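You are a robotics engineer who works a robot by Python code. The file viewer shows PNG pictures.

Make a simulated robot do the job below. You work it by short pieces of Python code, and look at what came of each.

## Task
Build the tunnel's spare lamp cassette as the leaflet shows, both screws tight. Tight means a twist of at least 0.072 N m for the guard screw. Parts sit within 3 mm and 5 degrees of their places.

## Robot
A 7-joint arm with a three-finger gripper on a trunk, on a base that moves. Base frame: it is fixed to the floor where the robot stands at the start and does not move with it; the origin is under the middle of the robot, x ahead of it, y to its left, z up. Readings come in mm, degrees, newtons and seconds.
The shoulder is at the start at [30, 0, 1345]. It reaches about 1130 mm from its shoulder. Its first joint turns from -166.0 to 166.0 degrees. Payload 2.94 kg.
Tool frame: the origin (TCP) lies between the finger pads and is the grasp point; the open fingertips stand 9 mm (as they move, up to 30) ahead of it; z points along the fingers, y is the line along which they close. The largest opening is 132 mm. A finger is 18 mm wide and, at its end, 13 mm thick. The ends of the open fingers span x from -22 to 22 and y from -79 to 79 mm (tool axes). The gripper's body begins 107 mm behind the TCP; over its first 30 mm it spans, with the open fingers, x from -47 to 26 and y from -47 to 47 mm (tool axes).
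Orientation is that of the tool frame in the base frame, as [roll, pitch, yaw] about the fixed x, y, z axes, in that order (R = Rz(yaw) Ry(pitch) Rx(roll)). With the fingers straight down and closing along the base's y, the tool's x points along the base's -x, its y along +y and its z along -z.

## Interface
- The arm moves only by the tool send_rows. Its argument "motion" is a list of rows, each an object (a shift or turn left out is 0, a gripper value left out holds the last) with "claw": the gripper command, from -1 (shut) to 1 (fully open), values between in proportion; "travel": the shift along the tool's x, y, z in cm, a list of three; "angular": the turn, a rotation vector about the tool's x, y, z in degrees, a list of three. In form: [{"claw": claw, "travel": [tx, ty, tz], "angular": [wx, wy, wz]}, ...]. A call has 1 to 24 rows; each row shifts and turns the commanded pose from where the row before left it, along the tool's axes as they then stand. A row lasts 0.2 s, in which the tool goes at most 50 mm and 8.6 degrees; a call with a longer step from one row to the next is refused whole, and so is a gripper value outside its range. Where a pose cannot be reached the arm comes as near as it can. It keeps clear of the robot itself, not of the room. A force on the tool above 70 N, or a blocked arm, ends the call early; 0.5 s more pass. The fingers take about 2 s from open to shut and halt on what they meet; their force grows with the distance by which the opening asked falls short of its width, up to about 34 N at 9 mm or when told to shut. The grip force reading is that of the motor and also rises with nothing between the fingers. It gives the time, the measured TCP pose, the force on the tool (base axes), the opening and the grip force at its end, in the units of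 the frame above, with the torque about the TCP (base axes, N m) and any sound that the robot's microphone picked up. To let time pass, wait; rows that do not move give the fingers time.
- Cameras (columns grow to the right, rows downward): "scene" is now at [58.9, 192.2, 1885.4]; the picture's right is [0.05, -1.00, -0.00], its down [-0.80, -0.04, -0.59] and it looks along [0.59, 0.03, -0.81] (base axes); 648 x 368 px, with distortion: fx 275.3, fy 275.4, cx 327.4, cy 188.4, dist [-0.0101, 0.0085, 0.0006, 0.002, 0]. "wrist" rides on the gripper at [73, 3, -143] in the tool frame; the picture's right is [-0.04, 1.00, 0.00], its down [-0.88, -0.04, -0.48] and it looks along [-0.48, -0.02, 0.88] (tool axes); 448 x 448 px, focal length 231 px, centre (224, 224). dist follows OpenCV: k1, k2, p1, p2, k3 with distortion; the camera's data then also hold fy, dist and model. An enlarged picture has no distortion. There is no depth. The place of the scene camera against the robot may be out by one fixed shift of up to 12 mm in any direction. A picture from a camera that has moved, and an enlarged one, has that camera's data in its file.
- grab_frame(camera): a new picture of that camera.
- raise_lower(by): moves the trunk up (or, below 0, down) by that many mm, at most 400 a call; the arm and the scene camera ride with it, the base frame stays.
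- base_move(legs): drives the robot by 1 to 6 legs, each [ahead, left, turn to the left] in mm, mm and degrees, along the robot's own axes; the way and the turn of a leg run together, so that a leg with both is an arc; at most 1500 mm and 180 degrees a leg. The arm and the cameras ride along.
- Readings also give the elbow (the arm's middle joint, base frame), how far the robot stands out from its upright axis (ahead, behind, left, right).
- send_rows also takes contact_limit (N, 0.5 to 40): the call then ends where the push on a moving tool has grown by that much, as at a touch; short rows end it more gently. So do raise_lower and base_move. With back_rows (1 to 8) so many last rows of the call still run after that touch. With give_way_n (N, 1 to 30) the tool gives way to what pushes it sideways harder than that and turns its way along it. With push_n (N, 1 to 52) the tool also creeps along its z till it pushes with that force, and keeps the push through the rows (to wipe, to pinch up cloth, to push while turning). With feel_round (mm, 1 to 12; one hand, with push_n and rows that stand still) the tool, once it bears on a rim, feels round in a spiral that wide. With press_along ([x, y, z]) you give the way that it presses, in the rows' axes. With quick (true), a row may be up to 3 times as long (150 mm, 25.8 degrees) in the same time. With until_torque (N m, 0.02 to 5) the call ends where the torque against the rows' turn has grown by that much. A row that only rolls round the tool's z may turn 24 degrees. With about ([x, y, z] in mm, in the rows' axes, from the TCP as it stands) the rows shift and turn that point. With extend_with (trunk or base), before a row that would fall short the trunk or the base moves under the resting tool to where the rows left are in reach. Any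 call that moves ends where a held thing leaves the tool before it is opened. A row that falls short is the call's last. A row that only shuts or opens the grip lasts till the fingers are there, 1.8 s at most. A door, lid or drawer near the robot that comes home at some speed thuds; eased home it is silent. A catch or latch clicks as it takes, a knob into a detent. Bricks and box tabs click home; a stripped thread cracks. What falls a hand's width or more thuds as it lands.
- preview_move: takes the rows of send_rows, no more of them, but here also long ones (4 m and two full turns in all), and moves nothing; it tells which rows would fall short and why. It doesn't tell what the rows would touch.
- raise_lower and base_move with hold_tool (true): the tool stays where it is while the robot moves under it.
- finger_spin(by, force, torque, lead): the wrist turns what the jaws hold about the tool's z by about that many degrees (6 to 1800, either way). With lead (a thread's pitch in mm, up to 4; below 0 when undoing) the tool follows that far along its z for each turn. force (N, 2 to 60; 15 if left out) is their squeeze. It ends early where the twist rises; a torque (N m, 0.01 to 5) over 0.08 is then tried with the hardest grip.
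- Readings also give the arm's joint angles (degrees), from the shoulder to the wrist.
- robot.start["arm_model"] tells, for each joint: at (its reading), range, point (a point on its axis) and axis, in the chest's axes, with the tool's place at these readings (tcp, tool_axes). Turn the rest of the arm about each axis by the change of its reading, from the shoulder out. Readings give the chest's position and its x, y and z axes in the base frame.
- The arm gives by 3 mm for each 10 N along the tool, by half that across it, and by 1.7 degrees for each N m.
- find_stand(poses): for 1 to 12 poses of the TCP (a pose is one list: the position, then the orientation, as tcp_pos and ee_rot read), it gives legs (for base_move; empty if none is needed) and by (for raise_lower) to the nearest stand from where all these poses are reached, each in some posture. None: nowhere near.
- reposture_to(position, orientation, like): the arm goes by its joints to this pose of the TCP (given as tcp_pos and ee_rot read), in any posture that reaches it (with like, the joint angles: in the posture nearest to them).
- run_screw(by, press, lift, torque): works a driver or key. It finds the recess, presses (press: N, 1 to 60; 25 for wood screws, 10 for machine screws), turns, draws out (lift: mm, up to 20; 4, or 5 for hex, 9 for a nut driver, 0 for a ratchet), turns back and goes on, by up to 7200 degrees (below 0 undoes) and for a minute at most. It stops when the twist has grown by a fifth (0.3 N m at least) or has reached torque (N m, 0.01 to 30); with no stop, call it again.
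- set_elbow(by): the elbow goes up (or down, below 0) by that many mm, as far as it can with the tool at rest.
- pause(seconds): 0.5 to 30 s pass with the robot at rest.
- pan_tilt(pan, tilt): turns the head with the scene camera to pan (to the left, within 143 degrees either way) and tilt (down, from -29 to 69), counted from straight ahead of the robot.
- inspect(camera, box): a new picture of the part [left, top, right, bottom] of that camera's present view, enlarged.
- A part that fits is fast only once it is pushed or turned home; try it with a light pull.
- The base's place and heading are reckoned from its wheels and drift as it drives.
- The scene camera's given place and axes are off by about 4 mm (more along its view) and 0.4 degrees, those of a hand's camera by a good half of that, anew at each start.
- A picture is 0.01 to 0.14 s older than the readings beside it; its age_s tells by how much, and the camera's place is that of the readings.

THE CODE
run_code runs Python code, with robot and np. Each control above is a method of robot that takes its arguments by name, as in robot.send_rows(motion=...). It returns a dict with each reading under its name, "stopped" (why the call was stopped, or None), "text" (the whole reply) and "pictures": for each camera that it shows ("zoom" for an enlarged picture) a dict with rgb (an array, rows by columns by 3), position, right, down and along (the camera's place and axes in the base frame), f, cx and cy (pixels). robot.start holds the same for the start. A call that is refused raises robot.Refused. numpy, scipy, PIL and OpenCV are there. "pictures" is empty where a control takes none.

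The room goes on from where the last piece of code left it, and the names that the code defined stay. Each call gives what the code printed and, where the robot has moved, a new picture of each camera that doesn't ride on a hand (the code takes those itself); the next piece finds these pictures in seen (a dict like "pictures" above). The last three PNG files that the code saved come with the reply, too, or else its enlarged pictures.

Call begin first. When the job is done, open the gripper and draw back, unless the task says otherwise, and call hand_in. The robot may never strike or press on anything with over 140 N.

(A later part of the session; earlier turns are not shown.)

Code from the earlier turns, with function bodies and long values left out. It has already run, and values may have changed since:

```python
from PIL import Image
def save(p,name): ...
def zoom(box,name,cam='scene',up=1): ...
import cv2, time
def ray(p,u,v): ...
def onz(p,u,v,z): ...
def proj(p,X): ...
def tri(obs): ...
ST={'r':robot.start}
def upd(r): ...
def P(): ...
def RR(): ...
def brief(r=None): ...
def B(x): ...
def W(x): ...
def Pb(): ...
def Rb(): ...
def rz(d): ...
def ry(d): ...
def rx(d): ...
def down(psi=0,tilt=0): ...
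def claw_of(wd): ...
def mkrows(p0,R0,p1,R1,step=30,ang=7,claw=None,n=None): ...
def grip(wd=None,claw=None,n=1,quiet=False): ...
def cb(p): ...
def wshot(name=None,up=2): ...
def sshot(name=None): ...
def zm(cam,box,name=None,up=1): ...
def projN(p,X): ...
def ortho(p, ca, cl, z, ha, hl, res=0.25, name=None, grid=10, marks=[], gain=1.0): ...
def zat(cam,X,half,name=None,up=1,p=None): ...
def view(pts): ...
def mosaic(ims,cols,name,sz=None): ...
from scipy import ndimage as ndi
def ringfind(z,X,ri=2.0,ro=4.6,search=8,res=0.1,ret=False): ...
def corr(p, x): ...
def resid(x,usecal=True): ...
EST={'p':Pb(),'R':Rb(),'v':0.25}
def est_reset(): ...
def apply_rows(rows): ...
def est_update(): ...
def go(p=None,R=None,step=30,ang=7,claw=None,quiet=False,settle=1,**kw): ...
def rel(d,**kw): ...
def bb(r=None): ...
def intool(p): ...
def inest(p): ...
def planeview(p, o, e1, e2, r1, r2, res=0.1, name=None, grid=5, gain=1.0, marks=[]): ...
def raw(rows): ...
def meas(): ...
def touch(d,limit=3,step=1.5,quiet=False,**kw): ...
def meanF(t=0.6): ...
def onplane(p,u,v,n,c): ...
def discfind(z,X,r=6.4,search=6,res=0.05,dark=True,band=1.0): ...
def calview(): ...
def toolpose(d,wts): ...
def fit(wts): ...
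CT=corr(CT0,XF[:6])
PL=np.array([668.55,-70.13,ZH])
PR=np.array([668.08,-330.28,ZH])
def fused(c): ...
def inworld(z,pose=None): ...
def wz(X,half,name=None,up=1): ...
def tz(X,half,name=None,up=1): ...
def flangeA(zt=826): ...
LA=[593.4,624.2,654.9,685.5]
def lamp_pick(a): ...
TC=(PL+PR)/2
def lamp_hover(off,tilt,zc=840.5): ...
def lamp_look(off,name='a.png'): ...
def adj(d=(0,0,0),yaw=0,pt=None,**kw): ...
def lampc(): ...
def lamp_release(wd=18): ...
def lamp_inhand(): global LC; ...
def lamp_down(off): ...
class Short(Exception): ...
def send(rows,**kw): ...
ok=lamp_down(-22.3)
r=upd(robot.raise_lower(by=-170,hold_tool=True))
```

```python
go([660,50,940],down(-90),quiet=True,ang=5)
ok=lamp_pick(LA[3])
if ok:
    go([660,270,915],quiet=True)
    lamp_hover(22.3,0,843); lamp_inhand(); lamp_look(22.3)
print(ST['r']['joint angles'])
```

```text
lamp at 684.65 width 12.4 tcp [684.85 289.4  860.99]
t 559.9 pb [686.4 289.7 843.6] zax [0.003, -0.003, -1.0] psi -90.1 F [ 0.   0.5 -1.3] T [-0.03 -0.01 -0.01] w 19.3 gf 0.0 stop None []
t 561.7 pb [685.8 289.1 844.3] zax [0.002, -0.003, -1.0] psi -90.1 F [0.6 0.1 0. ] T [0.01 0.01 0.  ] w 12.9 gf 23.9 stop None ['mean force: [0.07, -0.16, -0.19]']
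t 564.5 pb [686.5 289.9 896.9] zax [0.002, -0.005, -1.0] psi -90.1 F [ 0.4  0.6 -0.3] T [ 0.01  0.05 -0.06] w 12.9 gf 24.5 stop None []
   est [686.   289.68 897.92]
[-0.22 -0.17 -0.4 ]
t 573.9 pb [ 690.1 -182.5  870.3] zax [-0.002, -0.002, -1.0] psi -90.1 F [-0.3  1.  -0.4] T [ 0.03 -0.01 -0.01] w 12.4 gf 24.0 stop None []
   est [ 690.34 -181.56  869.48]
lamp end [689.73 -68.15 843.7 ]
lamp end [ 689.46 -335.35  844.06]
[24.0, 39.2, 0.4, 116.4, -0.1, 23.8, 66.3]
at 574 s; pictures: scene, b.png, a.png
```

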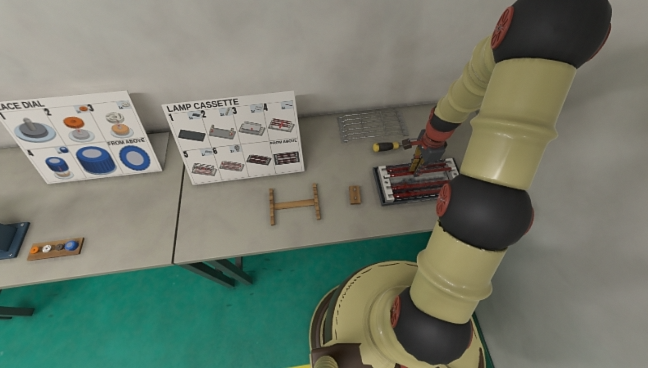

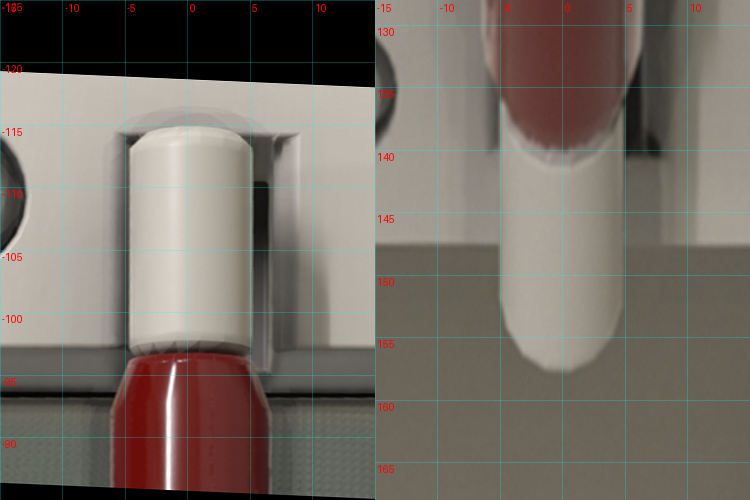

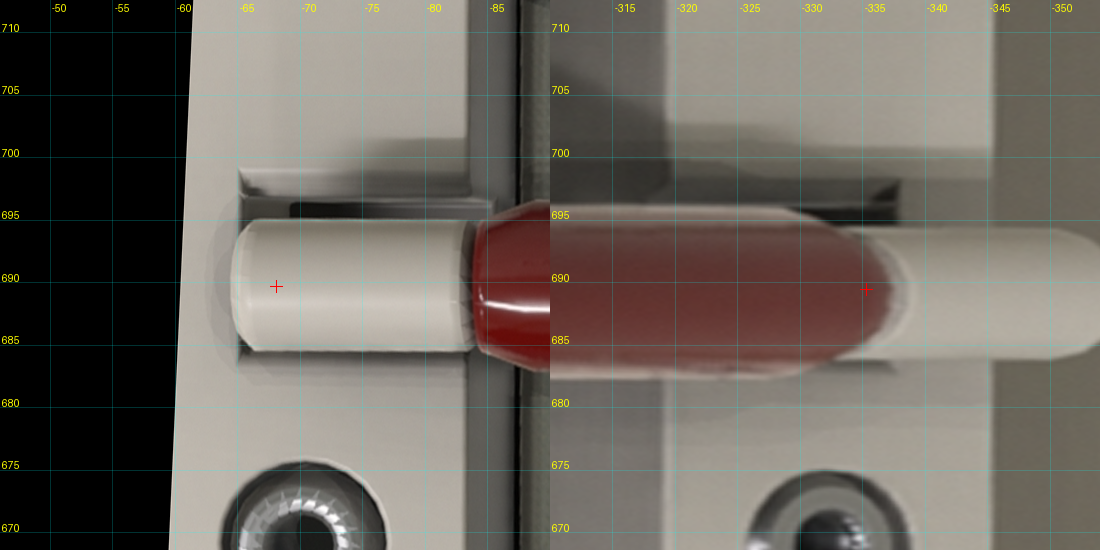

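```python
adj([1.4,1.2,-2],0,step=2)
lamp_look(22.3,'b.png')
ok=lamp_down(22.3)
if not ok: lamp_look(22.3)
if lampc()[2]<825:
    lamp_release(); grip(claw=1,quiet=True)
    go([738,-200,1000],down(0))
    z=wz([668,-200,820],150); ortho(z,668,-200,823,90,170,0.3,'a.png')
```

```text
t 574.6 pb [ 691.7 -180.4  866.4] zax [-0.002, -0.002, -1.0] psi -90.1 F [-0.3 -0.1 -0.2] T [-0.    0.03 -0.04] w 12.4 gf 24.2 stop None []
   est [ 691.72 -180.38  867.12]
lamp end [691.6  -65.98 841.15]
lamp end [ 691.26 -333.18  841.66]
t 579.3 pb [ 692.1 -180.4  849.5] zax [-0.002, -0.002, -1.0] psi -90.1 F [ 0.1 -0.6  0.3] T [ 0.01 -0.03 -0.02] w 12.4 gf 23.3 stop stopped in row 21: the force on the tool changed by as much as was asked; the commanded pose now lies on the row's line, as far along as the tool got ["stopped in row 21: the force on the tool changed by as much as was asked; the commanded pose now lies on the row's line, as far along as the tool got"]
[-0.2  -0.22 -0.31] [ 692.   -199.86  822.13] [-0.    0.03  0.03]
t 580.9 pb [ 692.1 -180.9  847.6] zax [-0.002, -0.002, -1.0] psi -90.1 F [ 0.2  0.7 -0.2] T [ 0.01 -0.02  0.  ] w 12.4 gf 24.1 stop stopped in row 3: the force on the tool changed by as much as was asked; the commanded pose now lies on the row's line, as far along as the tool got ["stopped in row 3: the force on the tool changed by as much as was asked; the commanded pose now lies on the row's line, as far along as the tool got"]
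[ 0.29  0.11 -0.27] [ 691.95 -200.37  822.03] [ 0.03 -0.02 -0.02]
t 582.9 pb [ 692.1 -180.5  848. ] zax [-0.003, 0.0, -1.0] psi -90.1 F [ 0.1 -0.  -0.1] T [-0.01  0.02  0.  ] w 18.2 gf 0.2 stop None ['mean force: [-0.04, 0.19, -0.21]']
t 584.8 pb [ 690.9 -180.4  863. ] zax [-0.002, 0.0, -1.0] psi -90.1 F [-0.2 -0.6  0.7] T [-0.02 -0.   -0.01] w 18.2 gf 0.0 stop None []
t 587.2 pb [ 692.8 -182.2  928.3] zax [-0.003, 0.0, -1.0] psi -90.1 F [ 0.3 -0.1  0. ] T [ 0.01  0.01 -0.01] w 18.2 gf 0.1 stop None []
   est [ 691.94 -180.93  927.58]
t 593.0 pb [ 736.6 -198.7 1000.5] zax [-0.0, 0.002, -1.0] psi 0.2 F [ 0.2 -0.3  0.1] T [ 0.01 -0.   -0.01] w 132.1 gf 0.0 stop None []
   est [ 737.06 -199.13 1000.34]
at 593 s; pictures: scene, b.png, a.png
```

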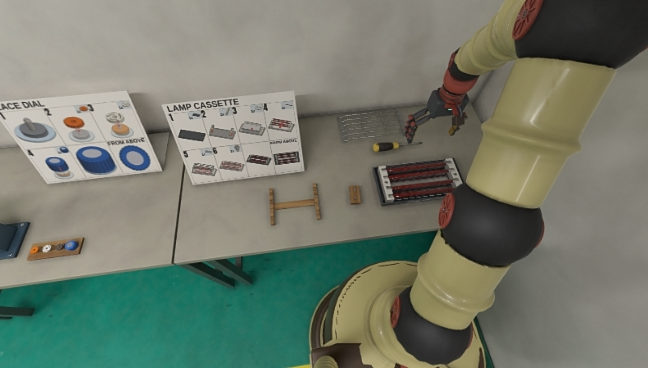

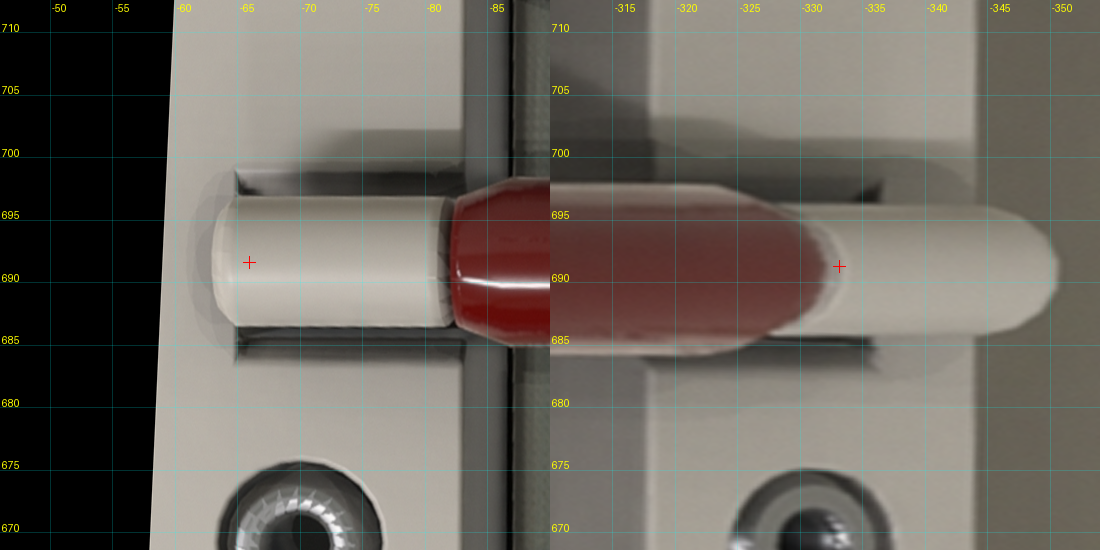

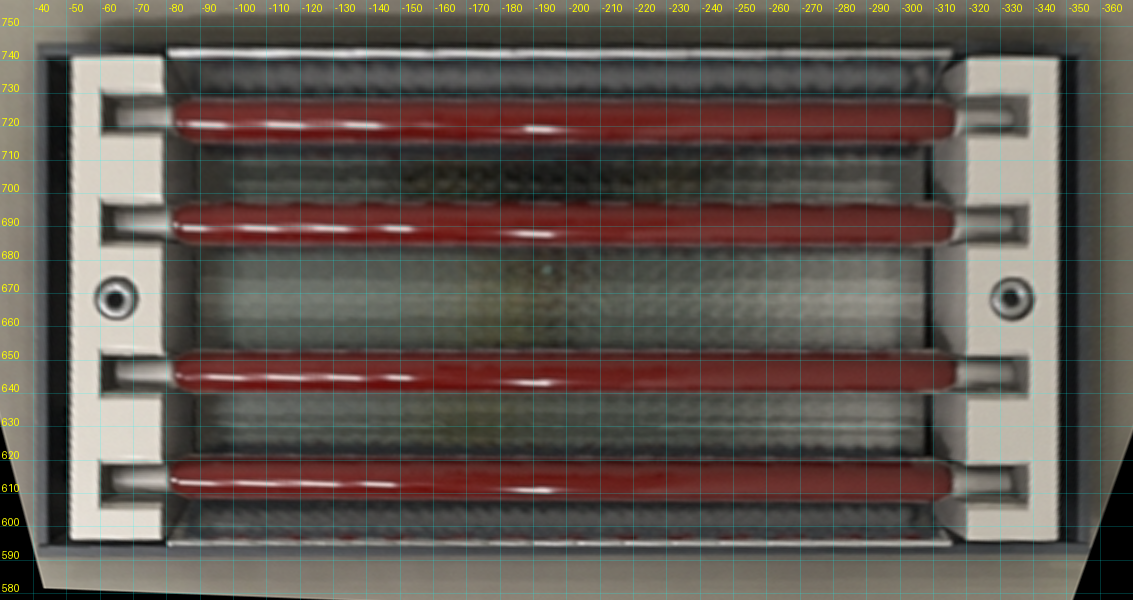

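```python
grip(40,quiet=True)
go([860,-120,960],down(-45),quiet=True); go([957.3,-68,900],down(-90)); go([957.3,-68,865],step=12)
def gholes(zp,XL,XR,name='a.png'):
    out=[];ims=[]
    for X in (XL,XR):
        z=wz([X[0],X[1],zp],37); Y,mx=discfind(z,[X[0],X[1],zp],r=3.05,search=5,band=0.8); out.append(Y); print(Y,mx)
        ortho(z,X[0],X[1],zp,22,22,0.08,name,grid=5,marks=[Y[:2]]); ims.append(Image.open(name).copy())
    mosaic(ims,2,name); return out
gh=gholes(801.4,(957.3,46),(957.3,-214.5))
wshot('b.png'); print(ST['r']['joint angles'])
```

```text
t 599.6 pb [958.2 -68.5 899.3] zax [-0.0, -0.003, -1.0] psi -90.1 F [ 0.7  0.2 -0.9] T [-0.03  0.01  0.02] w 40.2 gf 0.0 stop None []
   est [957.88 -68.33 899.53]
t 600.6 pb [956.9 -68.8 864.3] zax [-0.002, -0.003, -1.0] psi -90.1 F [-0.1 -0.3 -0.1] T [-0.01  0.    0.02] w 40.2 gf 0.1 stop None []
   est [957.13 -68.35 864.67]
[956.73  44.62 801.4 ] 60.06684112548828
[ 956.77 -216.53  801.4 ] 53.728416442871094
[7.7, 60.8, -3.1, 72.7, 0.0, 49.2, 82.6]
at 601 s; pictures: scene, a.png, b.png
```

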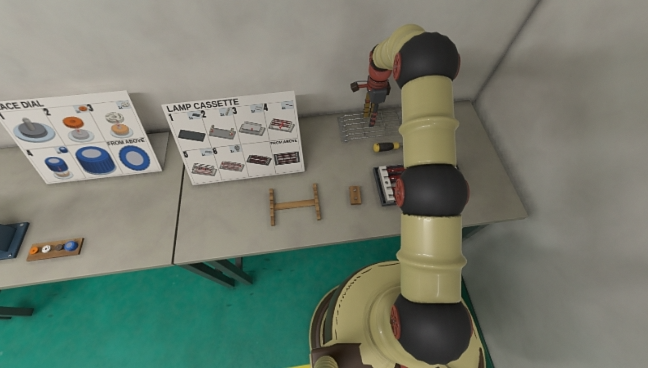

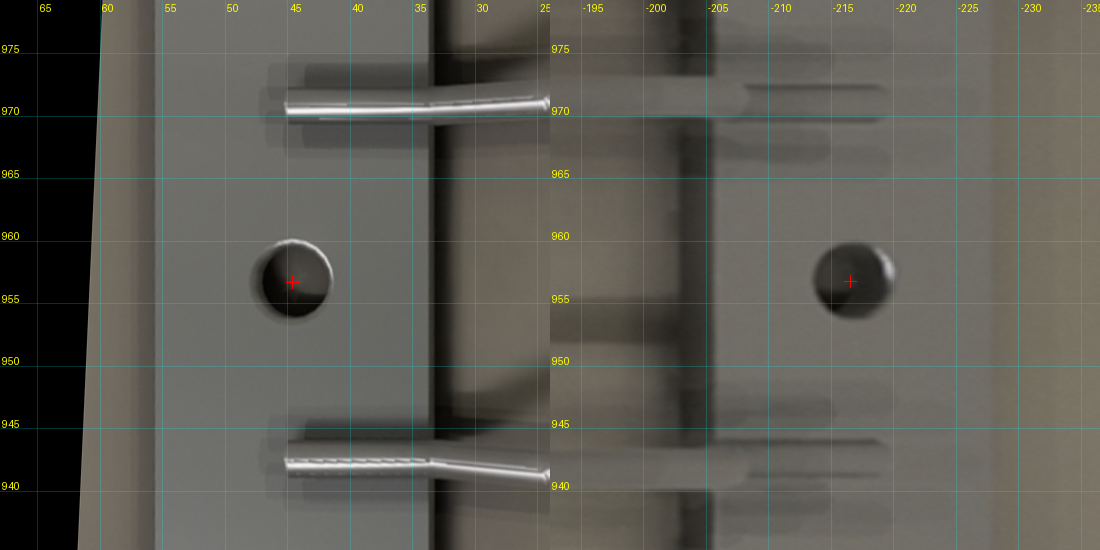

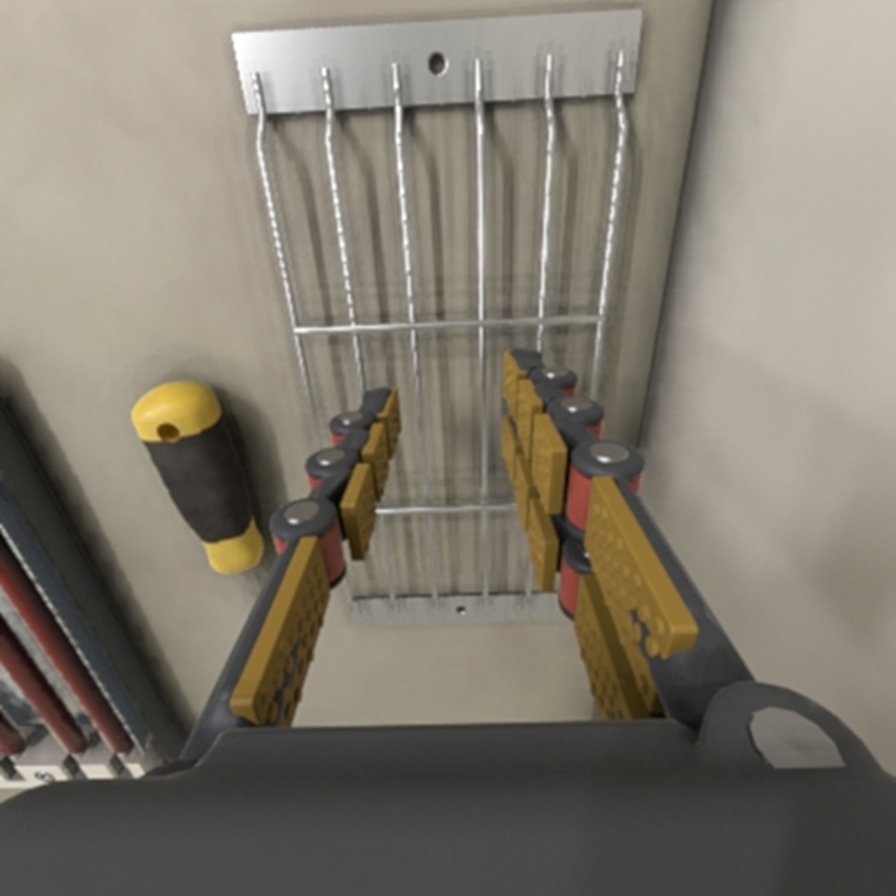

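```python
grip(37.5,quiet=True)
go([956.8,-70.5,850],down(-90),step=6,quiet=True)
r=touch([0,0,834.3-EST['p'][2]],limit=3,step=1.5)
if not r['stopped']:
    grip(23,n=3); print(meanF())
    rel([0,0,8],step=2,quiet=True); print(meanF()); rel([-15,0,60],step=10); print(meanF())
def ginhand(zp=32.2,name='a.png'):
    out=[];ims=[]
    for x in (115,-145):
        z=tz([x,0,zp],37)
        # ortho() wants z up: flip into a frame (x, -y, -z)
        F=np.diag([1.,-1,-1]); q=dict(z)
        for k in ('position','right','down','along'): q[k]=F@z[k]
        Y,mx=discfind(q,[x,0,-zp],r=3.05,search=5,band=0.8); out.append(F@Y); print(F@Y,mx)
        ortho(q,x,0,-zp,22,22,0.08,name,grid=5,marks=[Y[:2]]); ims.append(Image.open(name).copy())
    mosaic(ims,2,name); return out
gi=ginhand()
wshot('b.png')
```

```text
t 605.0 pb [957.2 -68.4 835.9] zax [-0.0, -0.002, -1.0] psi -90.1 F [0.5 0.2 0.7] T [-0.02 -0.01 -0.02] w 37.4 gf 0.0 stop None []
t 606.6 pb [957.5 -69.  836.1] zax [0.0, 0.009, -1.0] psi -90.1 F [-0.3 -1.  -0.3] T [-0.1   0.01  0.  ] w 31.3 gf 33.0 stop None ['mean force: [-0.1, 0.03, 0.24]']
[-0.43 -0.3   0.19]
[-0.37  0.23 -2.48]
t 611.2 pb [942.3 -70.4 903.3] zax [0.005, -0.002, -1.0] psi -90.1 F [ 0.2  0.3 -0.9] T [-0.01 -0.01  0.03] w 31.3 gf 32.6 stop None []
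   est [942.05 -69.83 903.2 ]
[ 0.2   0.07 -2.29]
[113.88   0.02  32.2 ] 19.152442932128906
[-147.28    0.17   32.2 ] 31.102394104003906
at 612 s; pictures: scene, a.png, b.png
```

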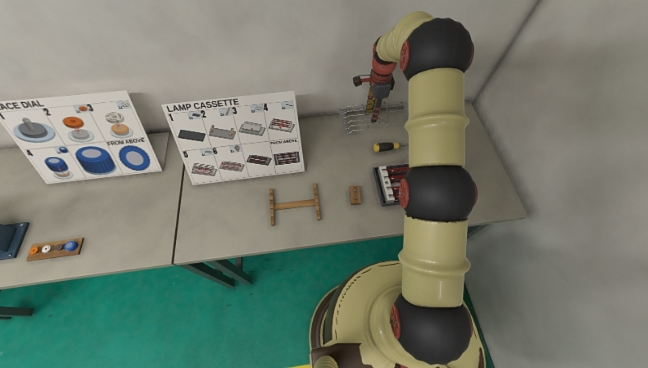

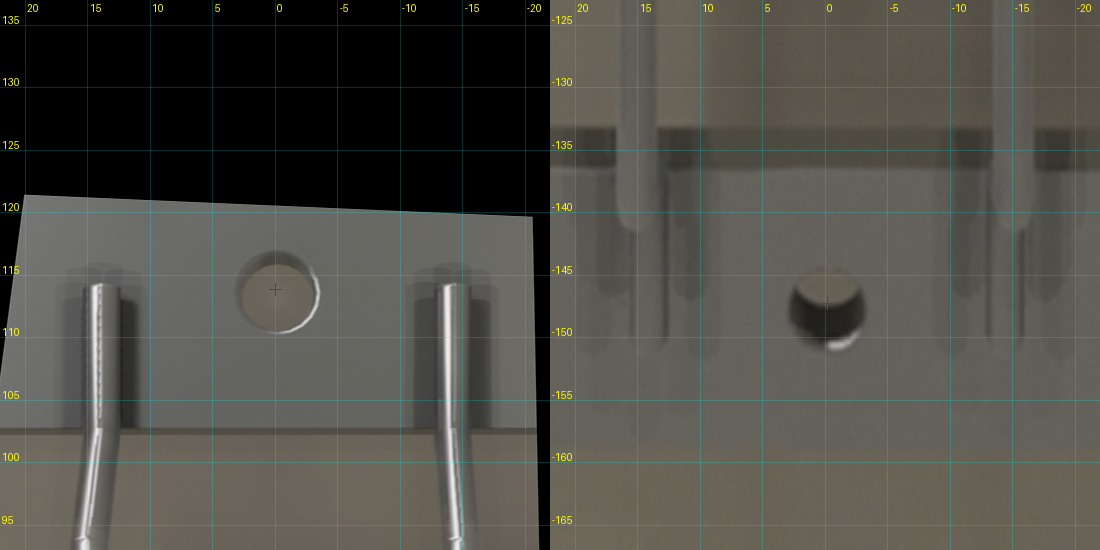

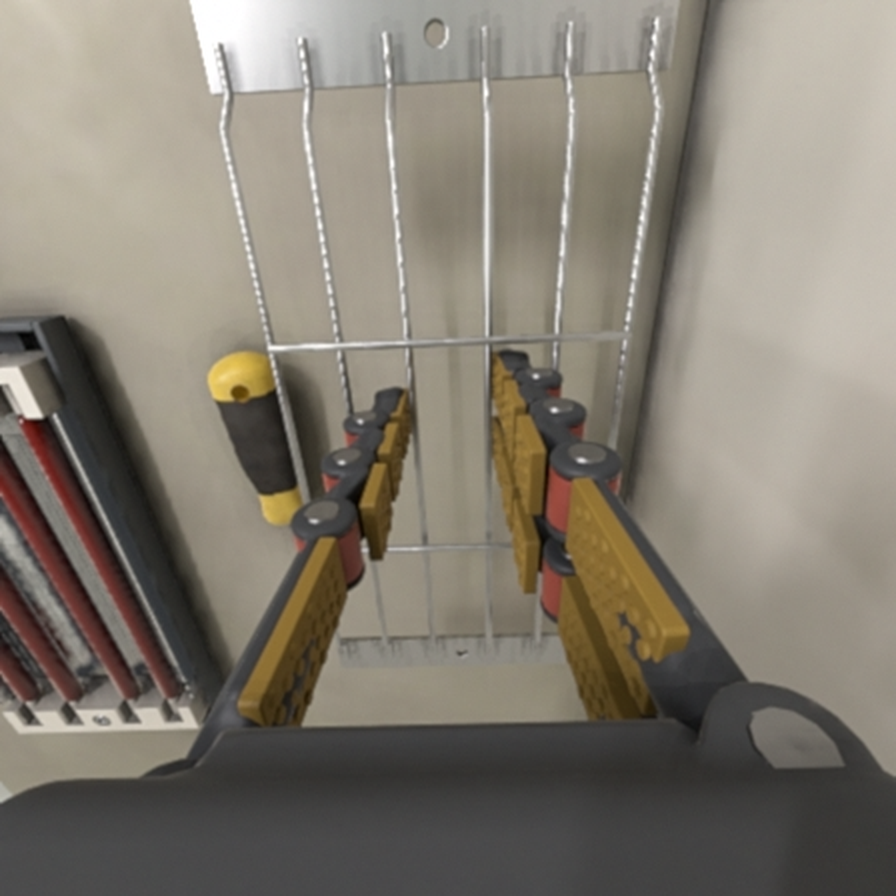

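```python
GC=np.array([-16.6,0.1,33.8]); RG=rz(0.1)@down(-90)
def gpose(zc): return np.array([TC[0],TC[1],zc])-RG@GC
go(gpose(875),RG,step=20)
zl=wz(PL,37); zr=wz(PR,37)
go(gpose(836.5),RG,step=6)
def glook(name='a.png',zp=None):
    ims=[]
    for X in (PL,PR):
        z=wz(X,40); zp_=zp or (z['tp']+z['tR']@[113.7 if X is PL else -147,0,31.6])[2]; print('plate top',zp_)
        ortho(z,X[0],X[1],zp_,22,22,0.08,name,grid=5,gain=1.3); ims.append(Image.open(name).copy())
    mosaic(ims,2,name)
glook()
w_=inworld(wshot()); ortho(w_,668,-200,835,85,160,0.3,'b.png')
zat('scene',[668,-200,830],36,'c.png',1.6)
```

```text
t 616.0 pb [ 668.1 -184.8  907.4] zax [-0.005, 0.005, -1.0] psi -89.8 F [-0.1 -0.1 -1.5] T [ 0.01 -0.   -0.04] w 31.3 gf 33.2 stop None []
   est [ 668.1  -184.38  907.85]
t 617.9 pb [ 668.5 -182.9  869.9] zax [0.005, -0.002, -1.0] psi -89.9 F [-0.   0.6 -2.1] T [0.01 0.02 0.05] w 31.3 gf 32.8 stop None []
   est [ 668.34 -183.28  870.11]
plate top 838.0526872424294
plate top 838.5378485889006
at 618 s; pictures: scene, a.png, b.png, c.png
```

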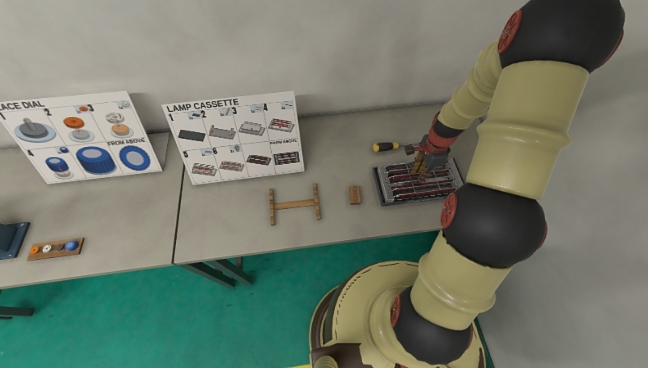

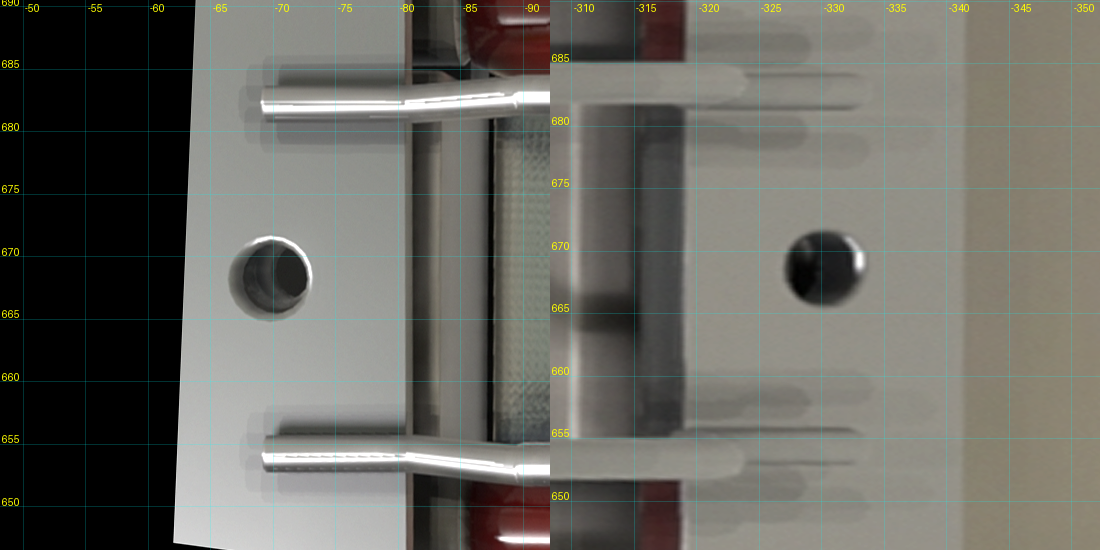

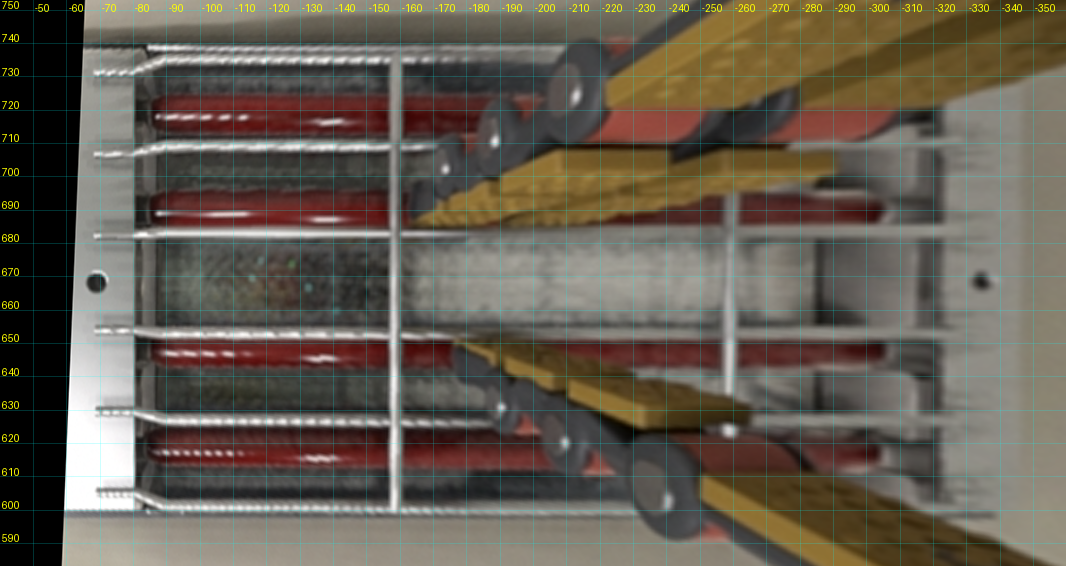

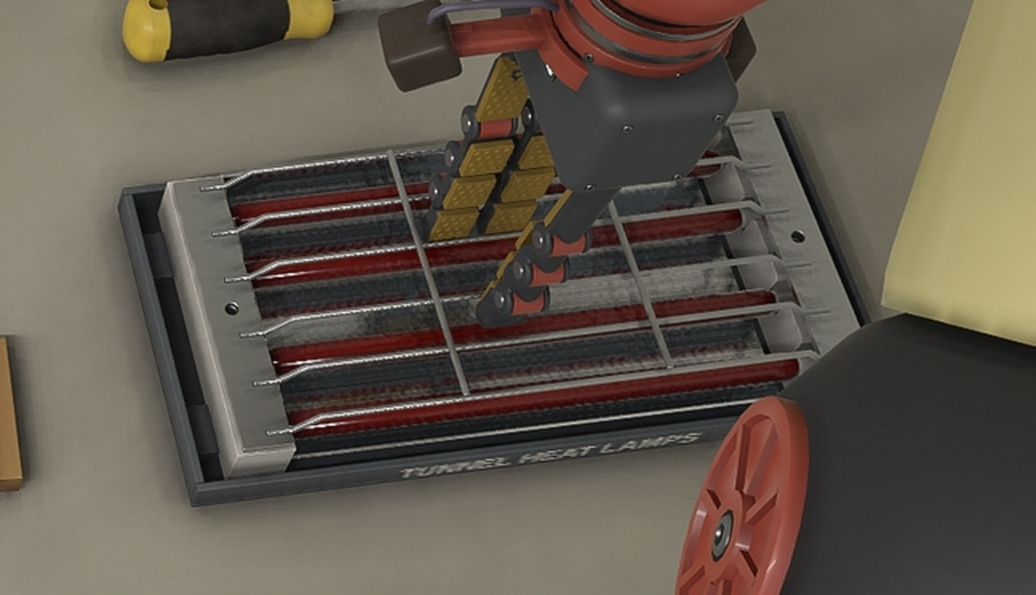

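```python
r=touch([0,0,-8],limit=3,step=0.6); print(meanF(),B(ST['r']['wrist_torque']))
r=touch([0,0,-3],limit=3,step=0.5); print(meanF(),B(ST['r']['wrist_torque']))
glook('b.png',835)
r=grip(37,n=3)
if r['gripper_width']>35.5 and r['grasp_force']<1:
    r=touch([0,0,16],limit=3,step=2); rel([0,0,30],quiet=True)
def topview(X,h=885,psi=-90,name=None,half=37):
    R=down(psi); off=R@CT['position']
    go([X[0]-off[0],X[1]-off[1],h],R,quiet=True)
    return wz(X,half)
ims=[]
for X in (PL,PR):
    z=topview(X); ortho(z,X[0],X[1],835,10,10,0.04,'a.png',grid=2,gain=1.5); ims.append(Image.open('a.png').copy())
mosaic(ims,2,'a.png')
```

```text
t 619.6 pb [ 667.7 -183.1  869. ] zax [0.003, -0.002, -1.0] psi -89.9 F [ 0.6 -0.9 -0.9] T [ 0.16 -0.   -0.03] w 31.3 gf 33.1 stop stopped in row 6: the force on the tool changed by as much as was asked; the commanded pose now lies on the row's line, as far along as the tool got ["stopped in row 6: the force on the tool changed by as much as was asked; the commanded pose now lies on the row's line, as far along as the tool got"]
[-0.14  0.26 -0.88] [-0.13  0.05 -0.04]
t 621.6 pb [ 667.9 -182.8  869. ] zax [0.005, -0.002, -1.0] psi -89.9 F [-0.9  1.   1.7] T [ 0.23 -0.02  0.07] w 31.3 gf 33.3 stop stopped in row 4: the force on the tool changed by as much as was asked; the commanded pose now lies on the row's line, as far along as the tool got ["stopped in row 4: the force on the tool changed by as much as was asked; the commanded pose now lies on the row's line, as far along as the tool got"]
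[-0.15  0.38 -0.96] [ 0.3  -0.05  0.11]
plate top 835
plate top 835
t 623.5 pb [ 667.9 -183.6  869.2] zax [0.003, -0.002, -1.0] psi -89.9 F [ 0.3 -0.3  0.7] T [-0.04 -0.02 -0.01] w 36.9 gf 0.1 stop None ['mean force: [-0.06, 0.16, -0.1]']
t 625.4 pb [ 667.7 -182.7  884.4] zax [0.003, -0.002, -1.0] psi -89.9 F [-0.9  0.6 -0.5] T [0.02 0.02 0.  ] w 36.9 gf 0.0 stop None []
at 630 s; pictures: scene, b.png, a.png
```

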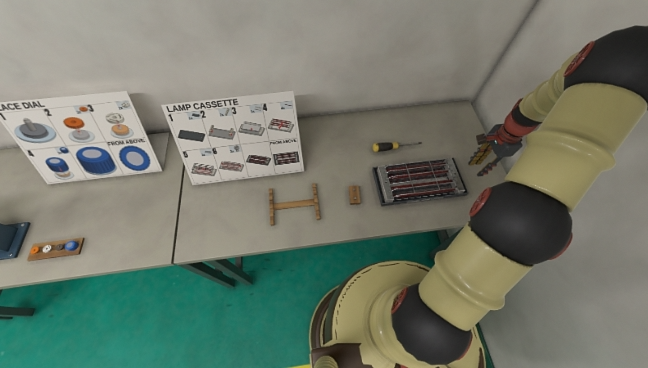

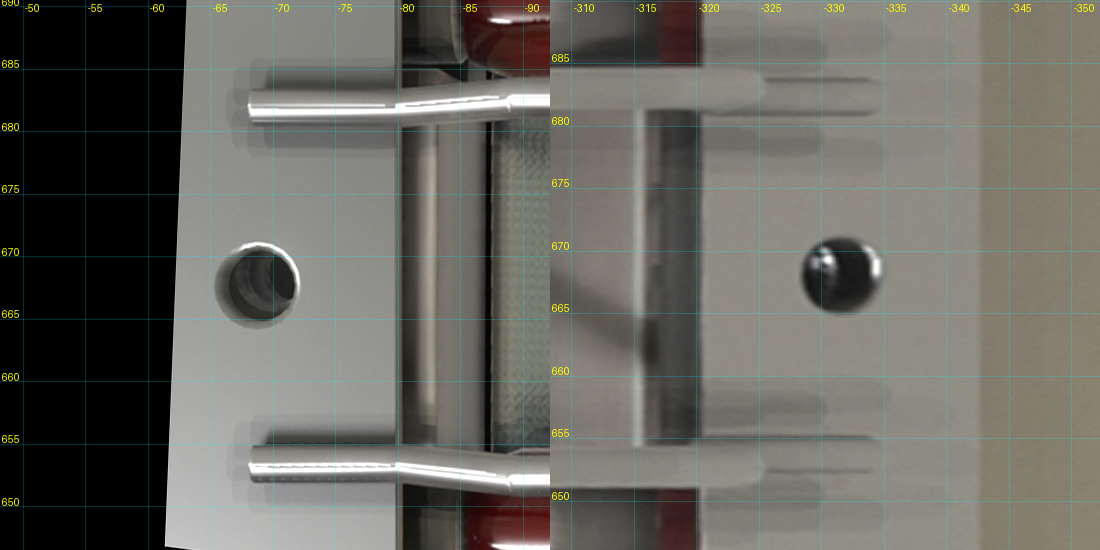

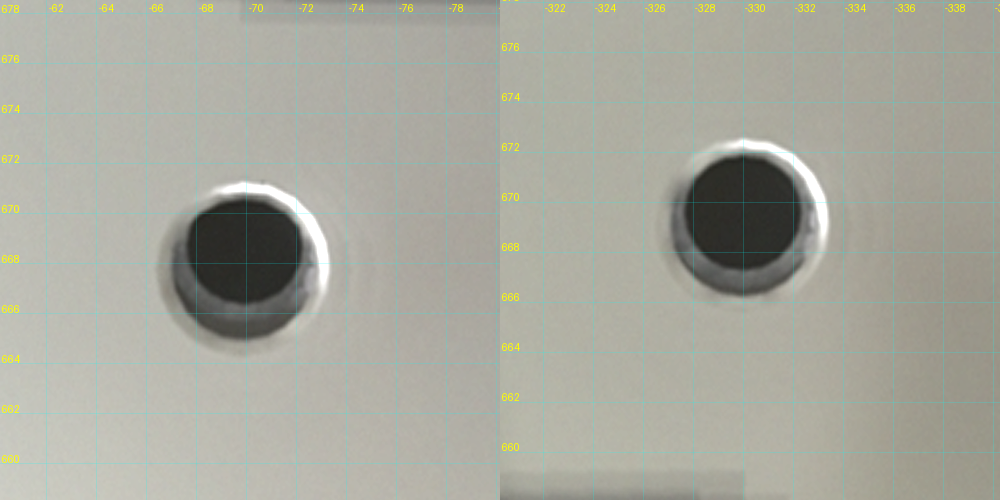

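```python
def holeshot(X,zp=835,half=7,res=0.04):
    z=wz(X,37); ortho(z,X[0],X[1],zp,half,half,res,'a.png',grid=2,gain=1.5); return Image.open('a.png').copy()
grip(39,quiet=True)
go([670,-124,900],down(-90),quiet=True); go([670,-124,880],quiet=True,step=8)
r=touch([0,0,-10],limit=3,step=1.5)
z=tz([0,0,25],60); planeview(z,[0,0,25],[0,1,0],[-1,0,0],(-45,45),(-35,35),0.1,'b.png')
ims=[holeshot(PL)]
mosaic(ims,1,'a.png')
```

```text
t 636.7 pb [ 671.2 -124.5  871.7] zax [-0.005, -0.0, -1.0] psi -89.9 F [-0.9  0.6  0.1] T [-0.   -0.01 -0.01] w 38.5 gf 0.1 stop None []
at 637 s; pictures: scene, b.png, a.png
```

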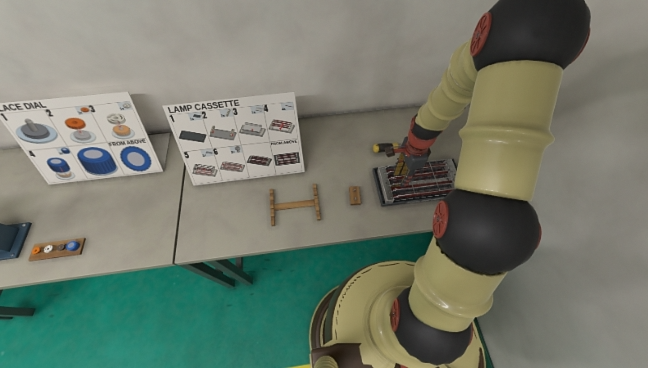

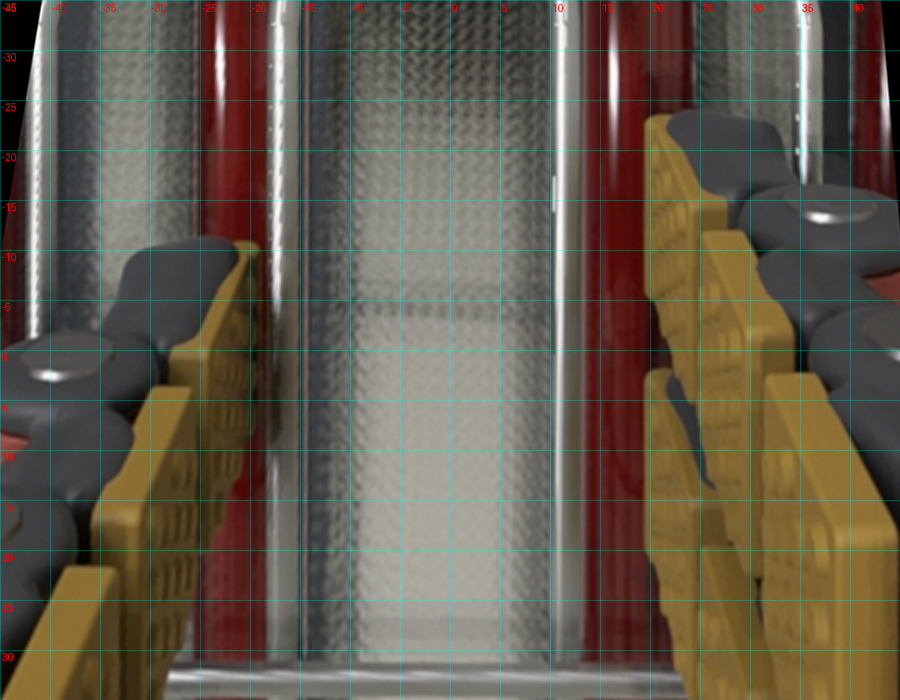

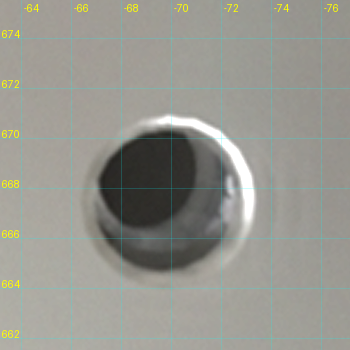

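```python
grip(35.5,n=3)
z=tz([0,0,25],60); planeview(z,[0,0,25],[0,1,0],[-1,0,0],(-45,45),(-35,35),0.1,'b.png')
ims.append(holeshot(PL)); mosaic(ims,2,'a.png')
```

```text
t 637.7 pb [ 671.1 -124.1  871.4] zax [0.002, -0.005, -1.0] psi -89.9 F [-0.3 -0.4  0.2] T [0.03 0.03 0.03] w 34.9 gf 0.0 stop None ['mean force: [-0.09, -0.25, 0.02]']
at 638 s; pictures: scene, b.png, a.png
```

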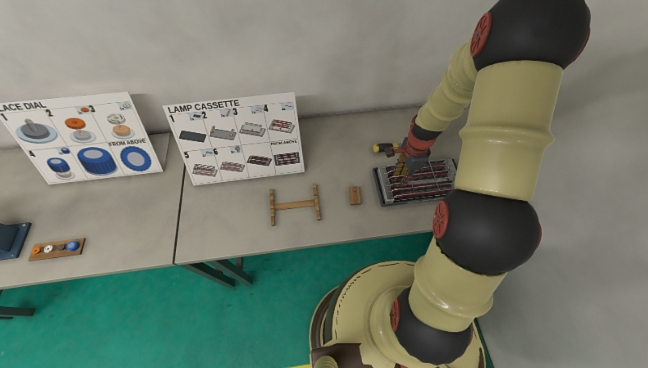

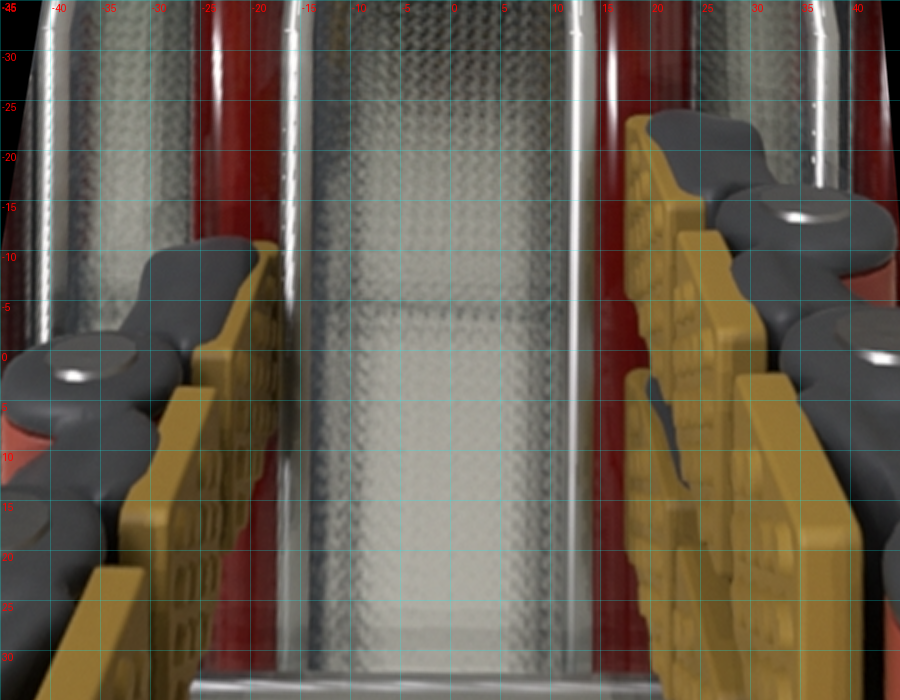

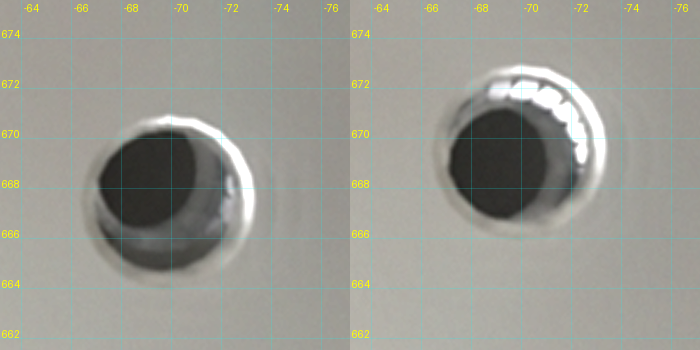

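```python
grip(39,quiet=True)
rel([-4.6,0,0],step=1.5)
z=tz([0,0,25],50); planeview(z,[0,0,25],[0,1,0],[-1,0,0],(-25,25),(-30,10),0.05,'b.png',grid=2)
ims=[holeshot(PL)]; mosaic(ims,1,'a.png')
```

```text
t 639.4 pb [ 665.9 -123.5  870.5] zax [0.0, -0.003, -1.0] psi -89.9 F [-0.1  0.8 -0.2] T [-0.03 -0.02  0.02] w 39.1 gf 0.3 stop None []
   est [ 665.97 -124.03  870.62]
at 639 s; pictures: scene, b.png, a.png
```

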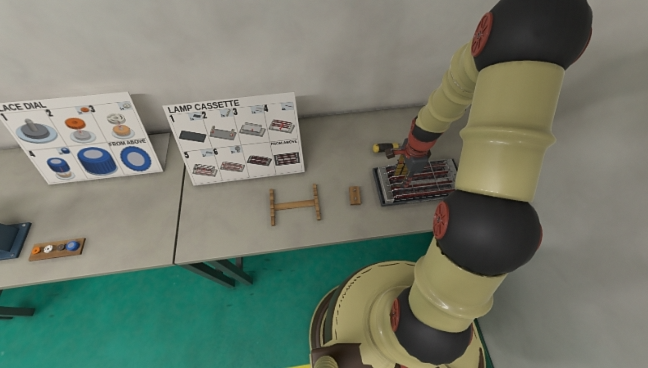

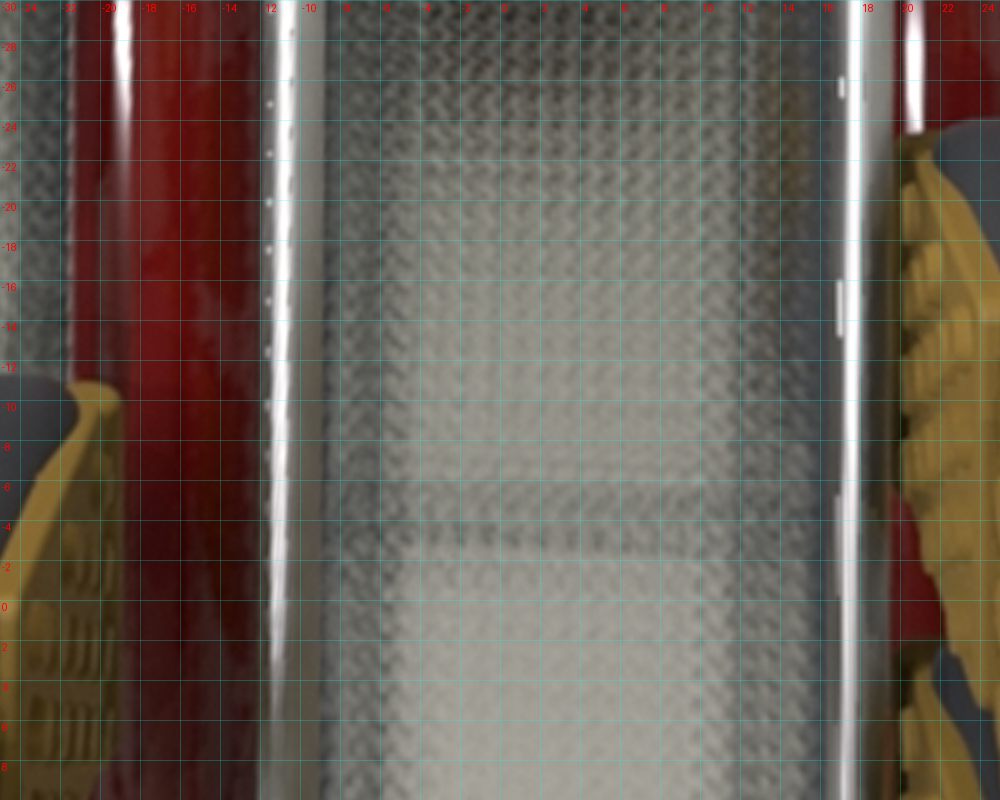

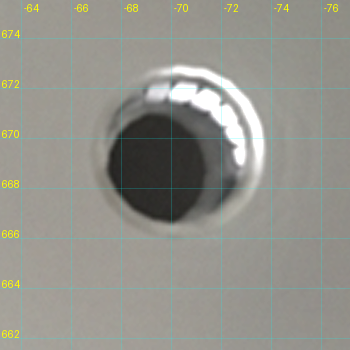

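```python
def holeoff(X,zp=835,ret=False):
    z=wz(X,37); res=0.04; h=7
    im=ortho(z,X[0],X[1],zp,h,h,res).astype(np.float32).mean(2)
    g=cv2.GaussianBlur(im,(0,0),1.5); bg=np.median(g)
    dark=g<(g.min()+0.22*(bg-g.min())); lab,n=ndi.label(dark); sz=ndi.sum(dark,lab,range(1,n+1)); dark=lab==(1+np.argmax(sz))
    ys,xs=np.nonzero(dark)
    odd=np.abs(g-bg)>0.14*bg; odd=ndi.binary_fill_holes(ndi.binary_closing(odd,iterations=4)); lab,n=ndi.label(odd); odd=lab==lab[int(ys.mean()),int(xs.mean())]
    yo,xo=np.nonzero(odd)
    f=lambda y: X[0]+h-(y+0.5)*res
    gl=lambda x: X[1]+h-(x+0.5)*res
    print('bore a %.2f..%.2f l %.2f..%.2f | hole a %.2f..%.2f l %.2f..%.2f'%(f(ys.max()),f(ys.min()),gl(xs.max()),gl(xs.min()),f(yo.max()),f(yo.min()),gl(xo.max()),gl(xo.min())))
    ortho(z,X[0],X[1],zp,h,h,res,'a.png',grid=2,gain=1.5)
    return f(yo.min())-f(ys.min()),Image.open('a.png').copy()
d,I=holeoff(PL); ims=[I]; print(d)
for i in range(4):
    if d<1.35: break
    send(mkrows(EST['p'],EST['R'],EST['p']+[-0.25,0,0],EST['R'])+[{},{}]); d,I=holeoff(PL); ims.append(I); print(d)
mosaic(ims,len(ims),'a.png')
```

```text
bore a 666.73..670.93 l -71.31..-67.51 | hole a 666.57..672.97 l -73.79..-67.23
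2.0399999999999636
bore a 666.65..670.93 l -71.27..-67.43 | hole a 666.49..672.85 l -73.71..-67.23
1.919999999999959
bore a 666.65..670.89 l -71.23..-67.39 | hole a 666.49..672.85 l -73.67..-67.15
1.9599999999999227
bore a 666.57..670.85 l -71.19..-67.39 | hole a 666.41..672.77 l -73.63..-67.03
1.9200000000000728
bore a 665.97..670.37 l -71.31..-67.47 | hole a 665.41..671.77 l -73.71..-67.15
1.3999999999999773
at 642 s; pictures: scene, a.png
```

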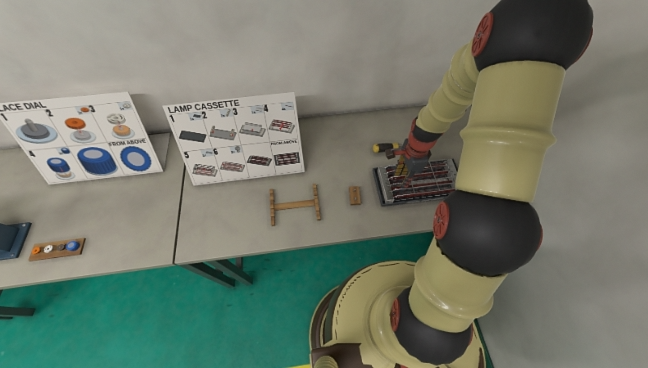

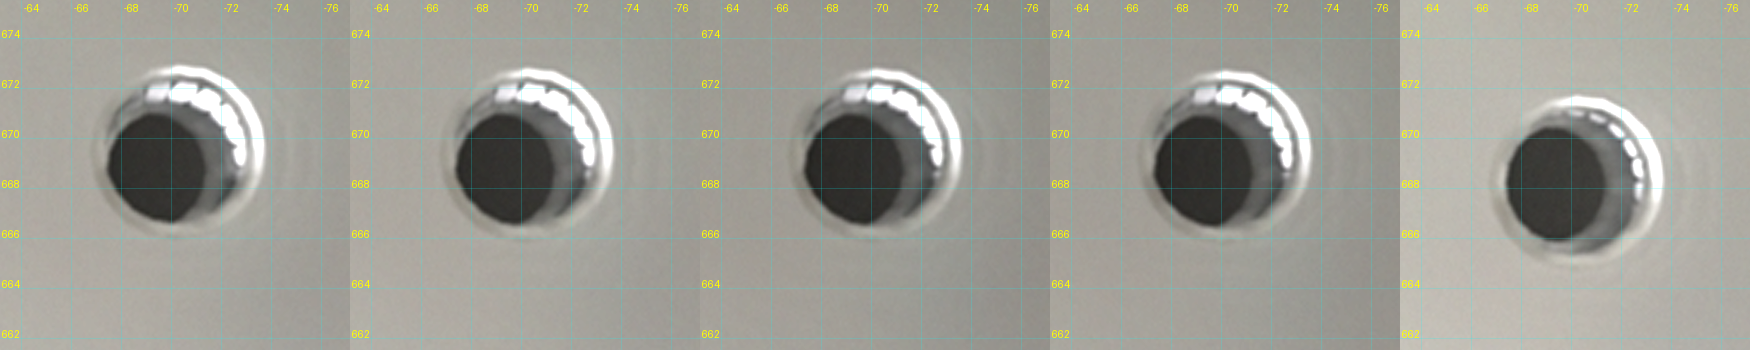

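```python
rel([2.3,0,0],step=1.2,quiet=True); touch([0,0,16],limit=3,step=2,quiet=True); rel([0,0,15],quiet=True)
ims=[]
for X in (PL,PR):
    topview(X); d,I=holeoff(X); ims.append(I); print(d)
mosaic(ims,2,'a.png')
```

```text
bore a 666.49..671.09 l -72.11..-67.51 | hole a 665.85..672.33 l -73.31..-66.55
1.240000000000009
bore a 666.38..670.90 l -331.74..-327.18 | hole a 665.30..671.70 l -332.94..-326.34
0.7999999999999545
at 649 s; pictures: scene, a.png
```

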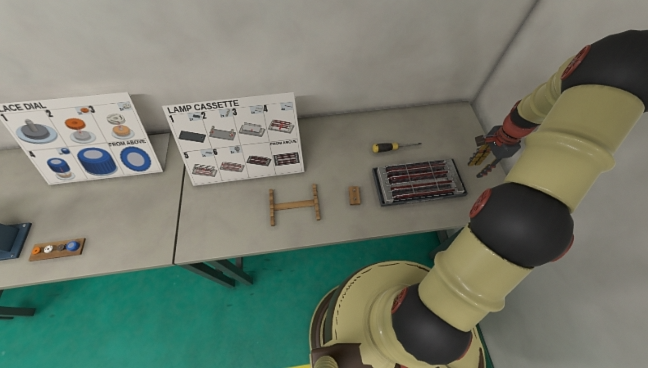

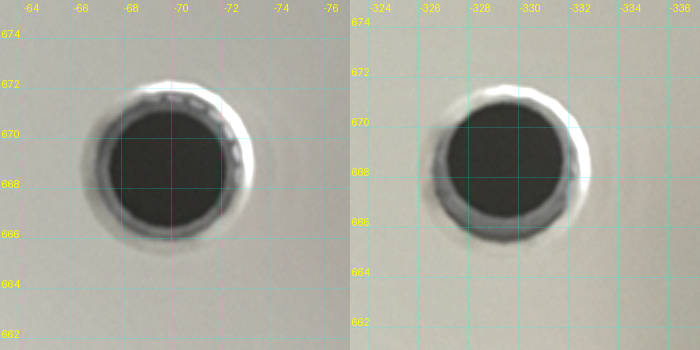

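```python
grip(60,quiet=True)
go([660,-100,900],down(-90),quiet=True)
zA=topview([645,46,818],h=870); zA=wz([645,46,818],45)
ortho(zA,645,46,818.4,36,22,0.075,'a.png',grid=5)
go([645,150,900],quiet=True); go([645,190,885],rx(-25)@down(-90),quiet=True)
zB=wz([645,46,818],37,'b.png',2)
ortho(zB,645,46,818.4,36,22,0.075,'c.png',grid=5); print(zB['position'],zA['position'])
```

```text
[646.82 313.56 979.13] [ 644.54   46.11 1008.51]
at 658 s; pictures: scene, a.png, b.png, c.png
```

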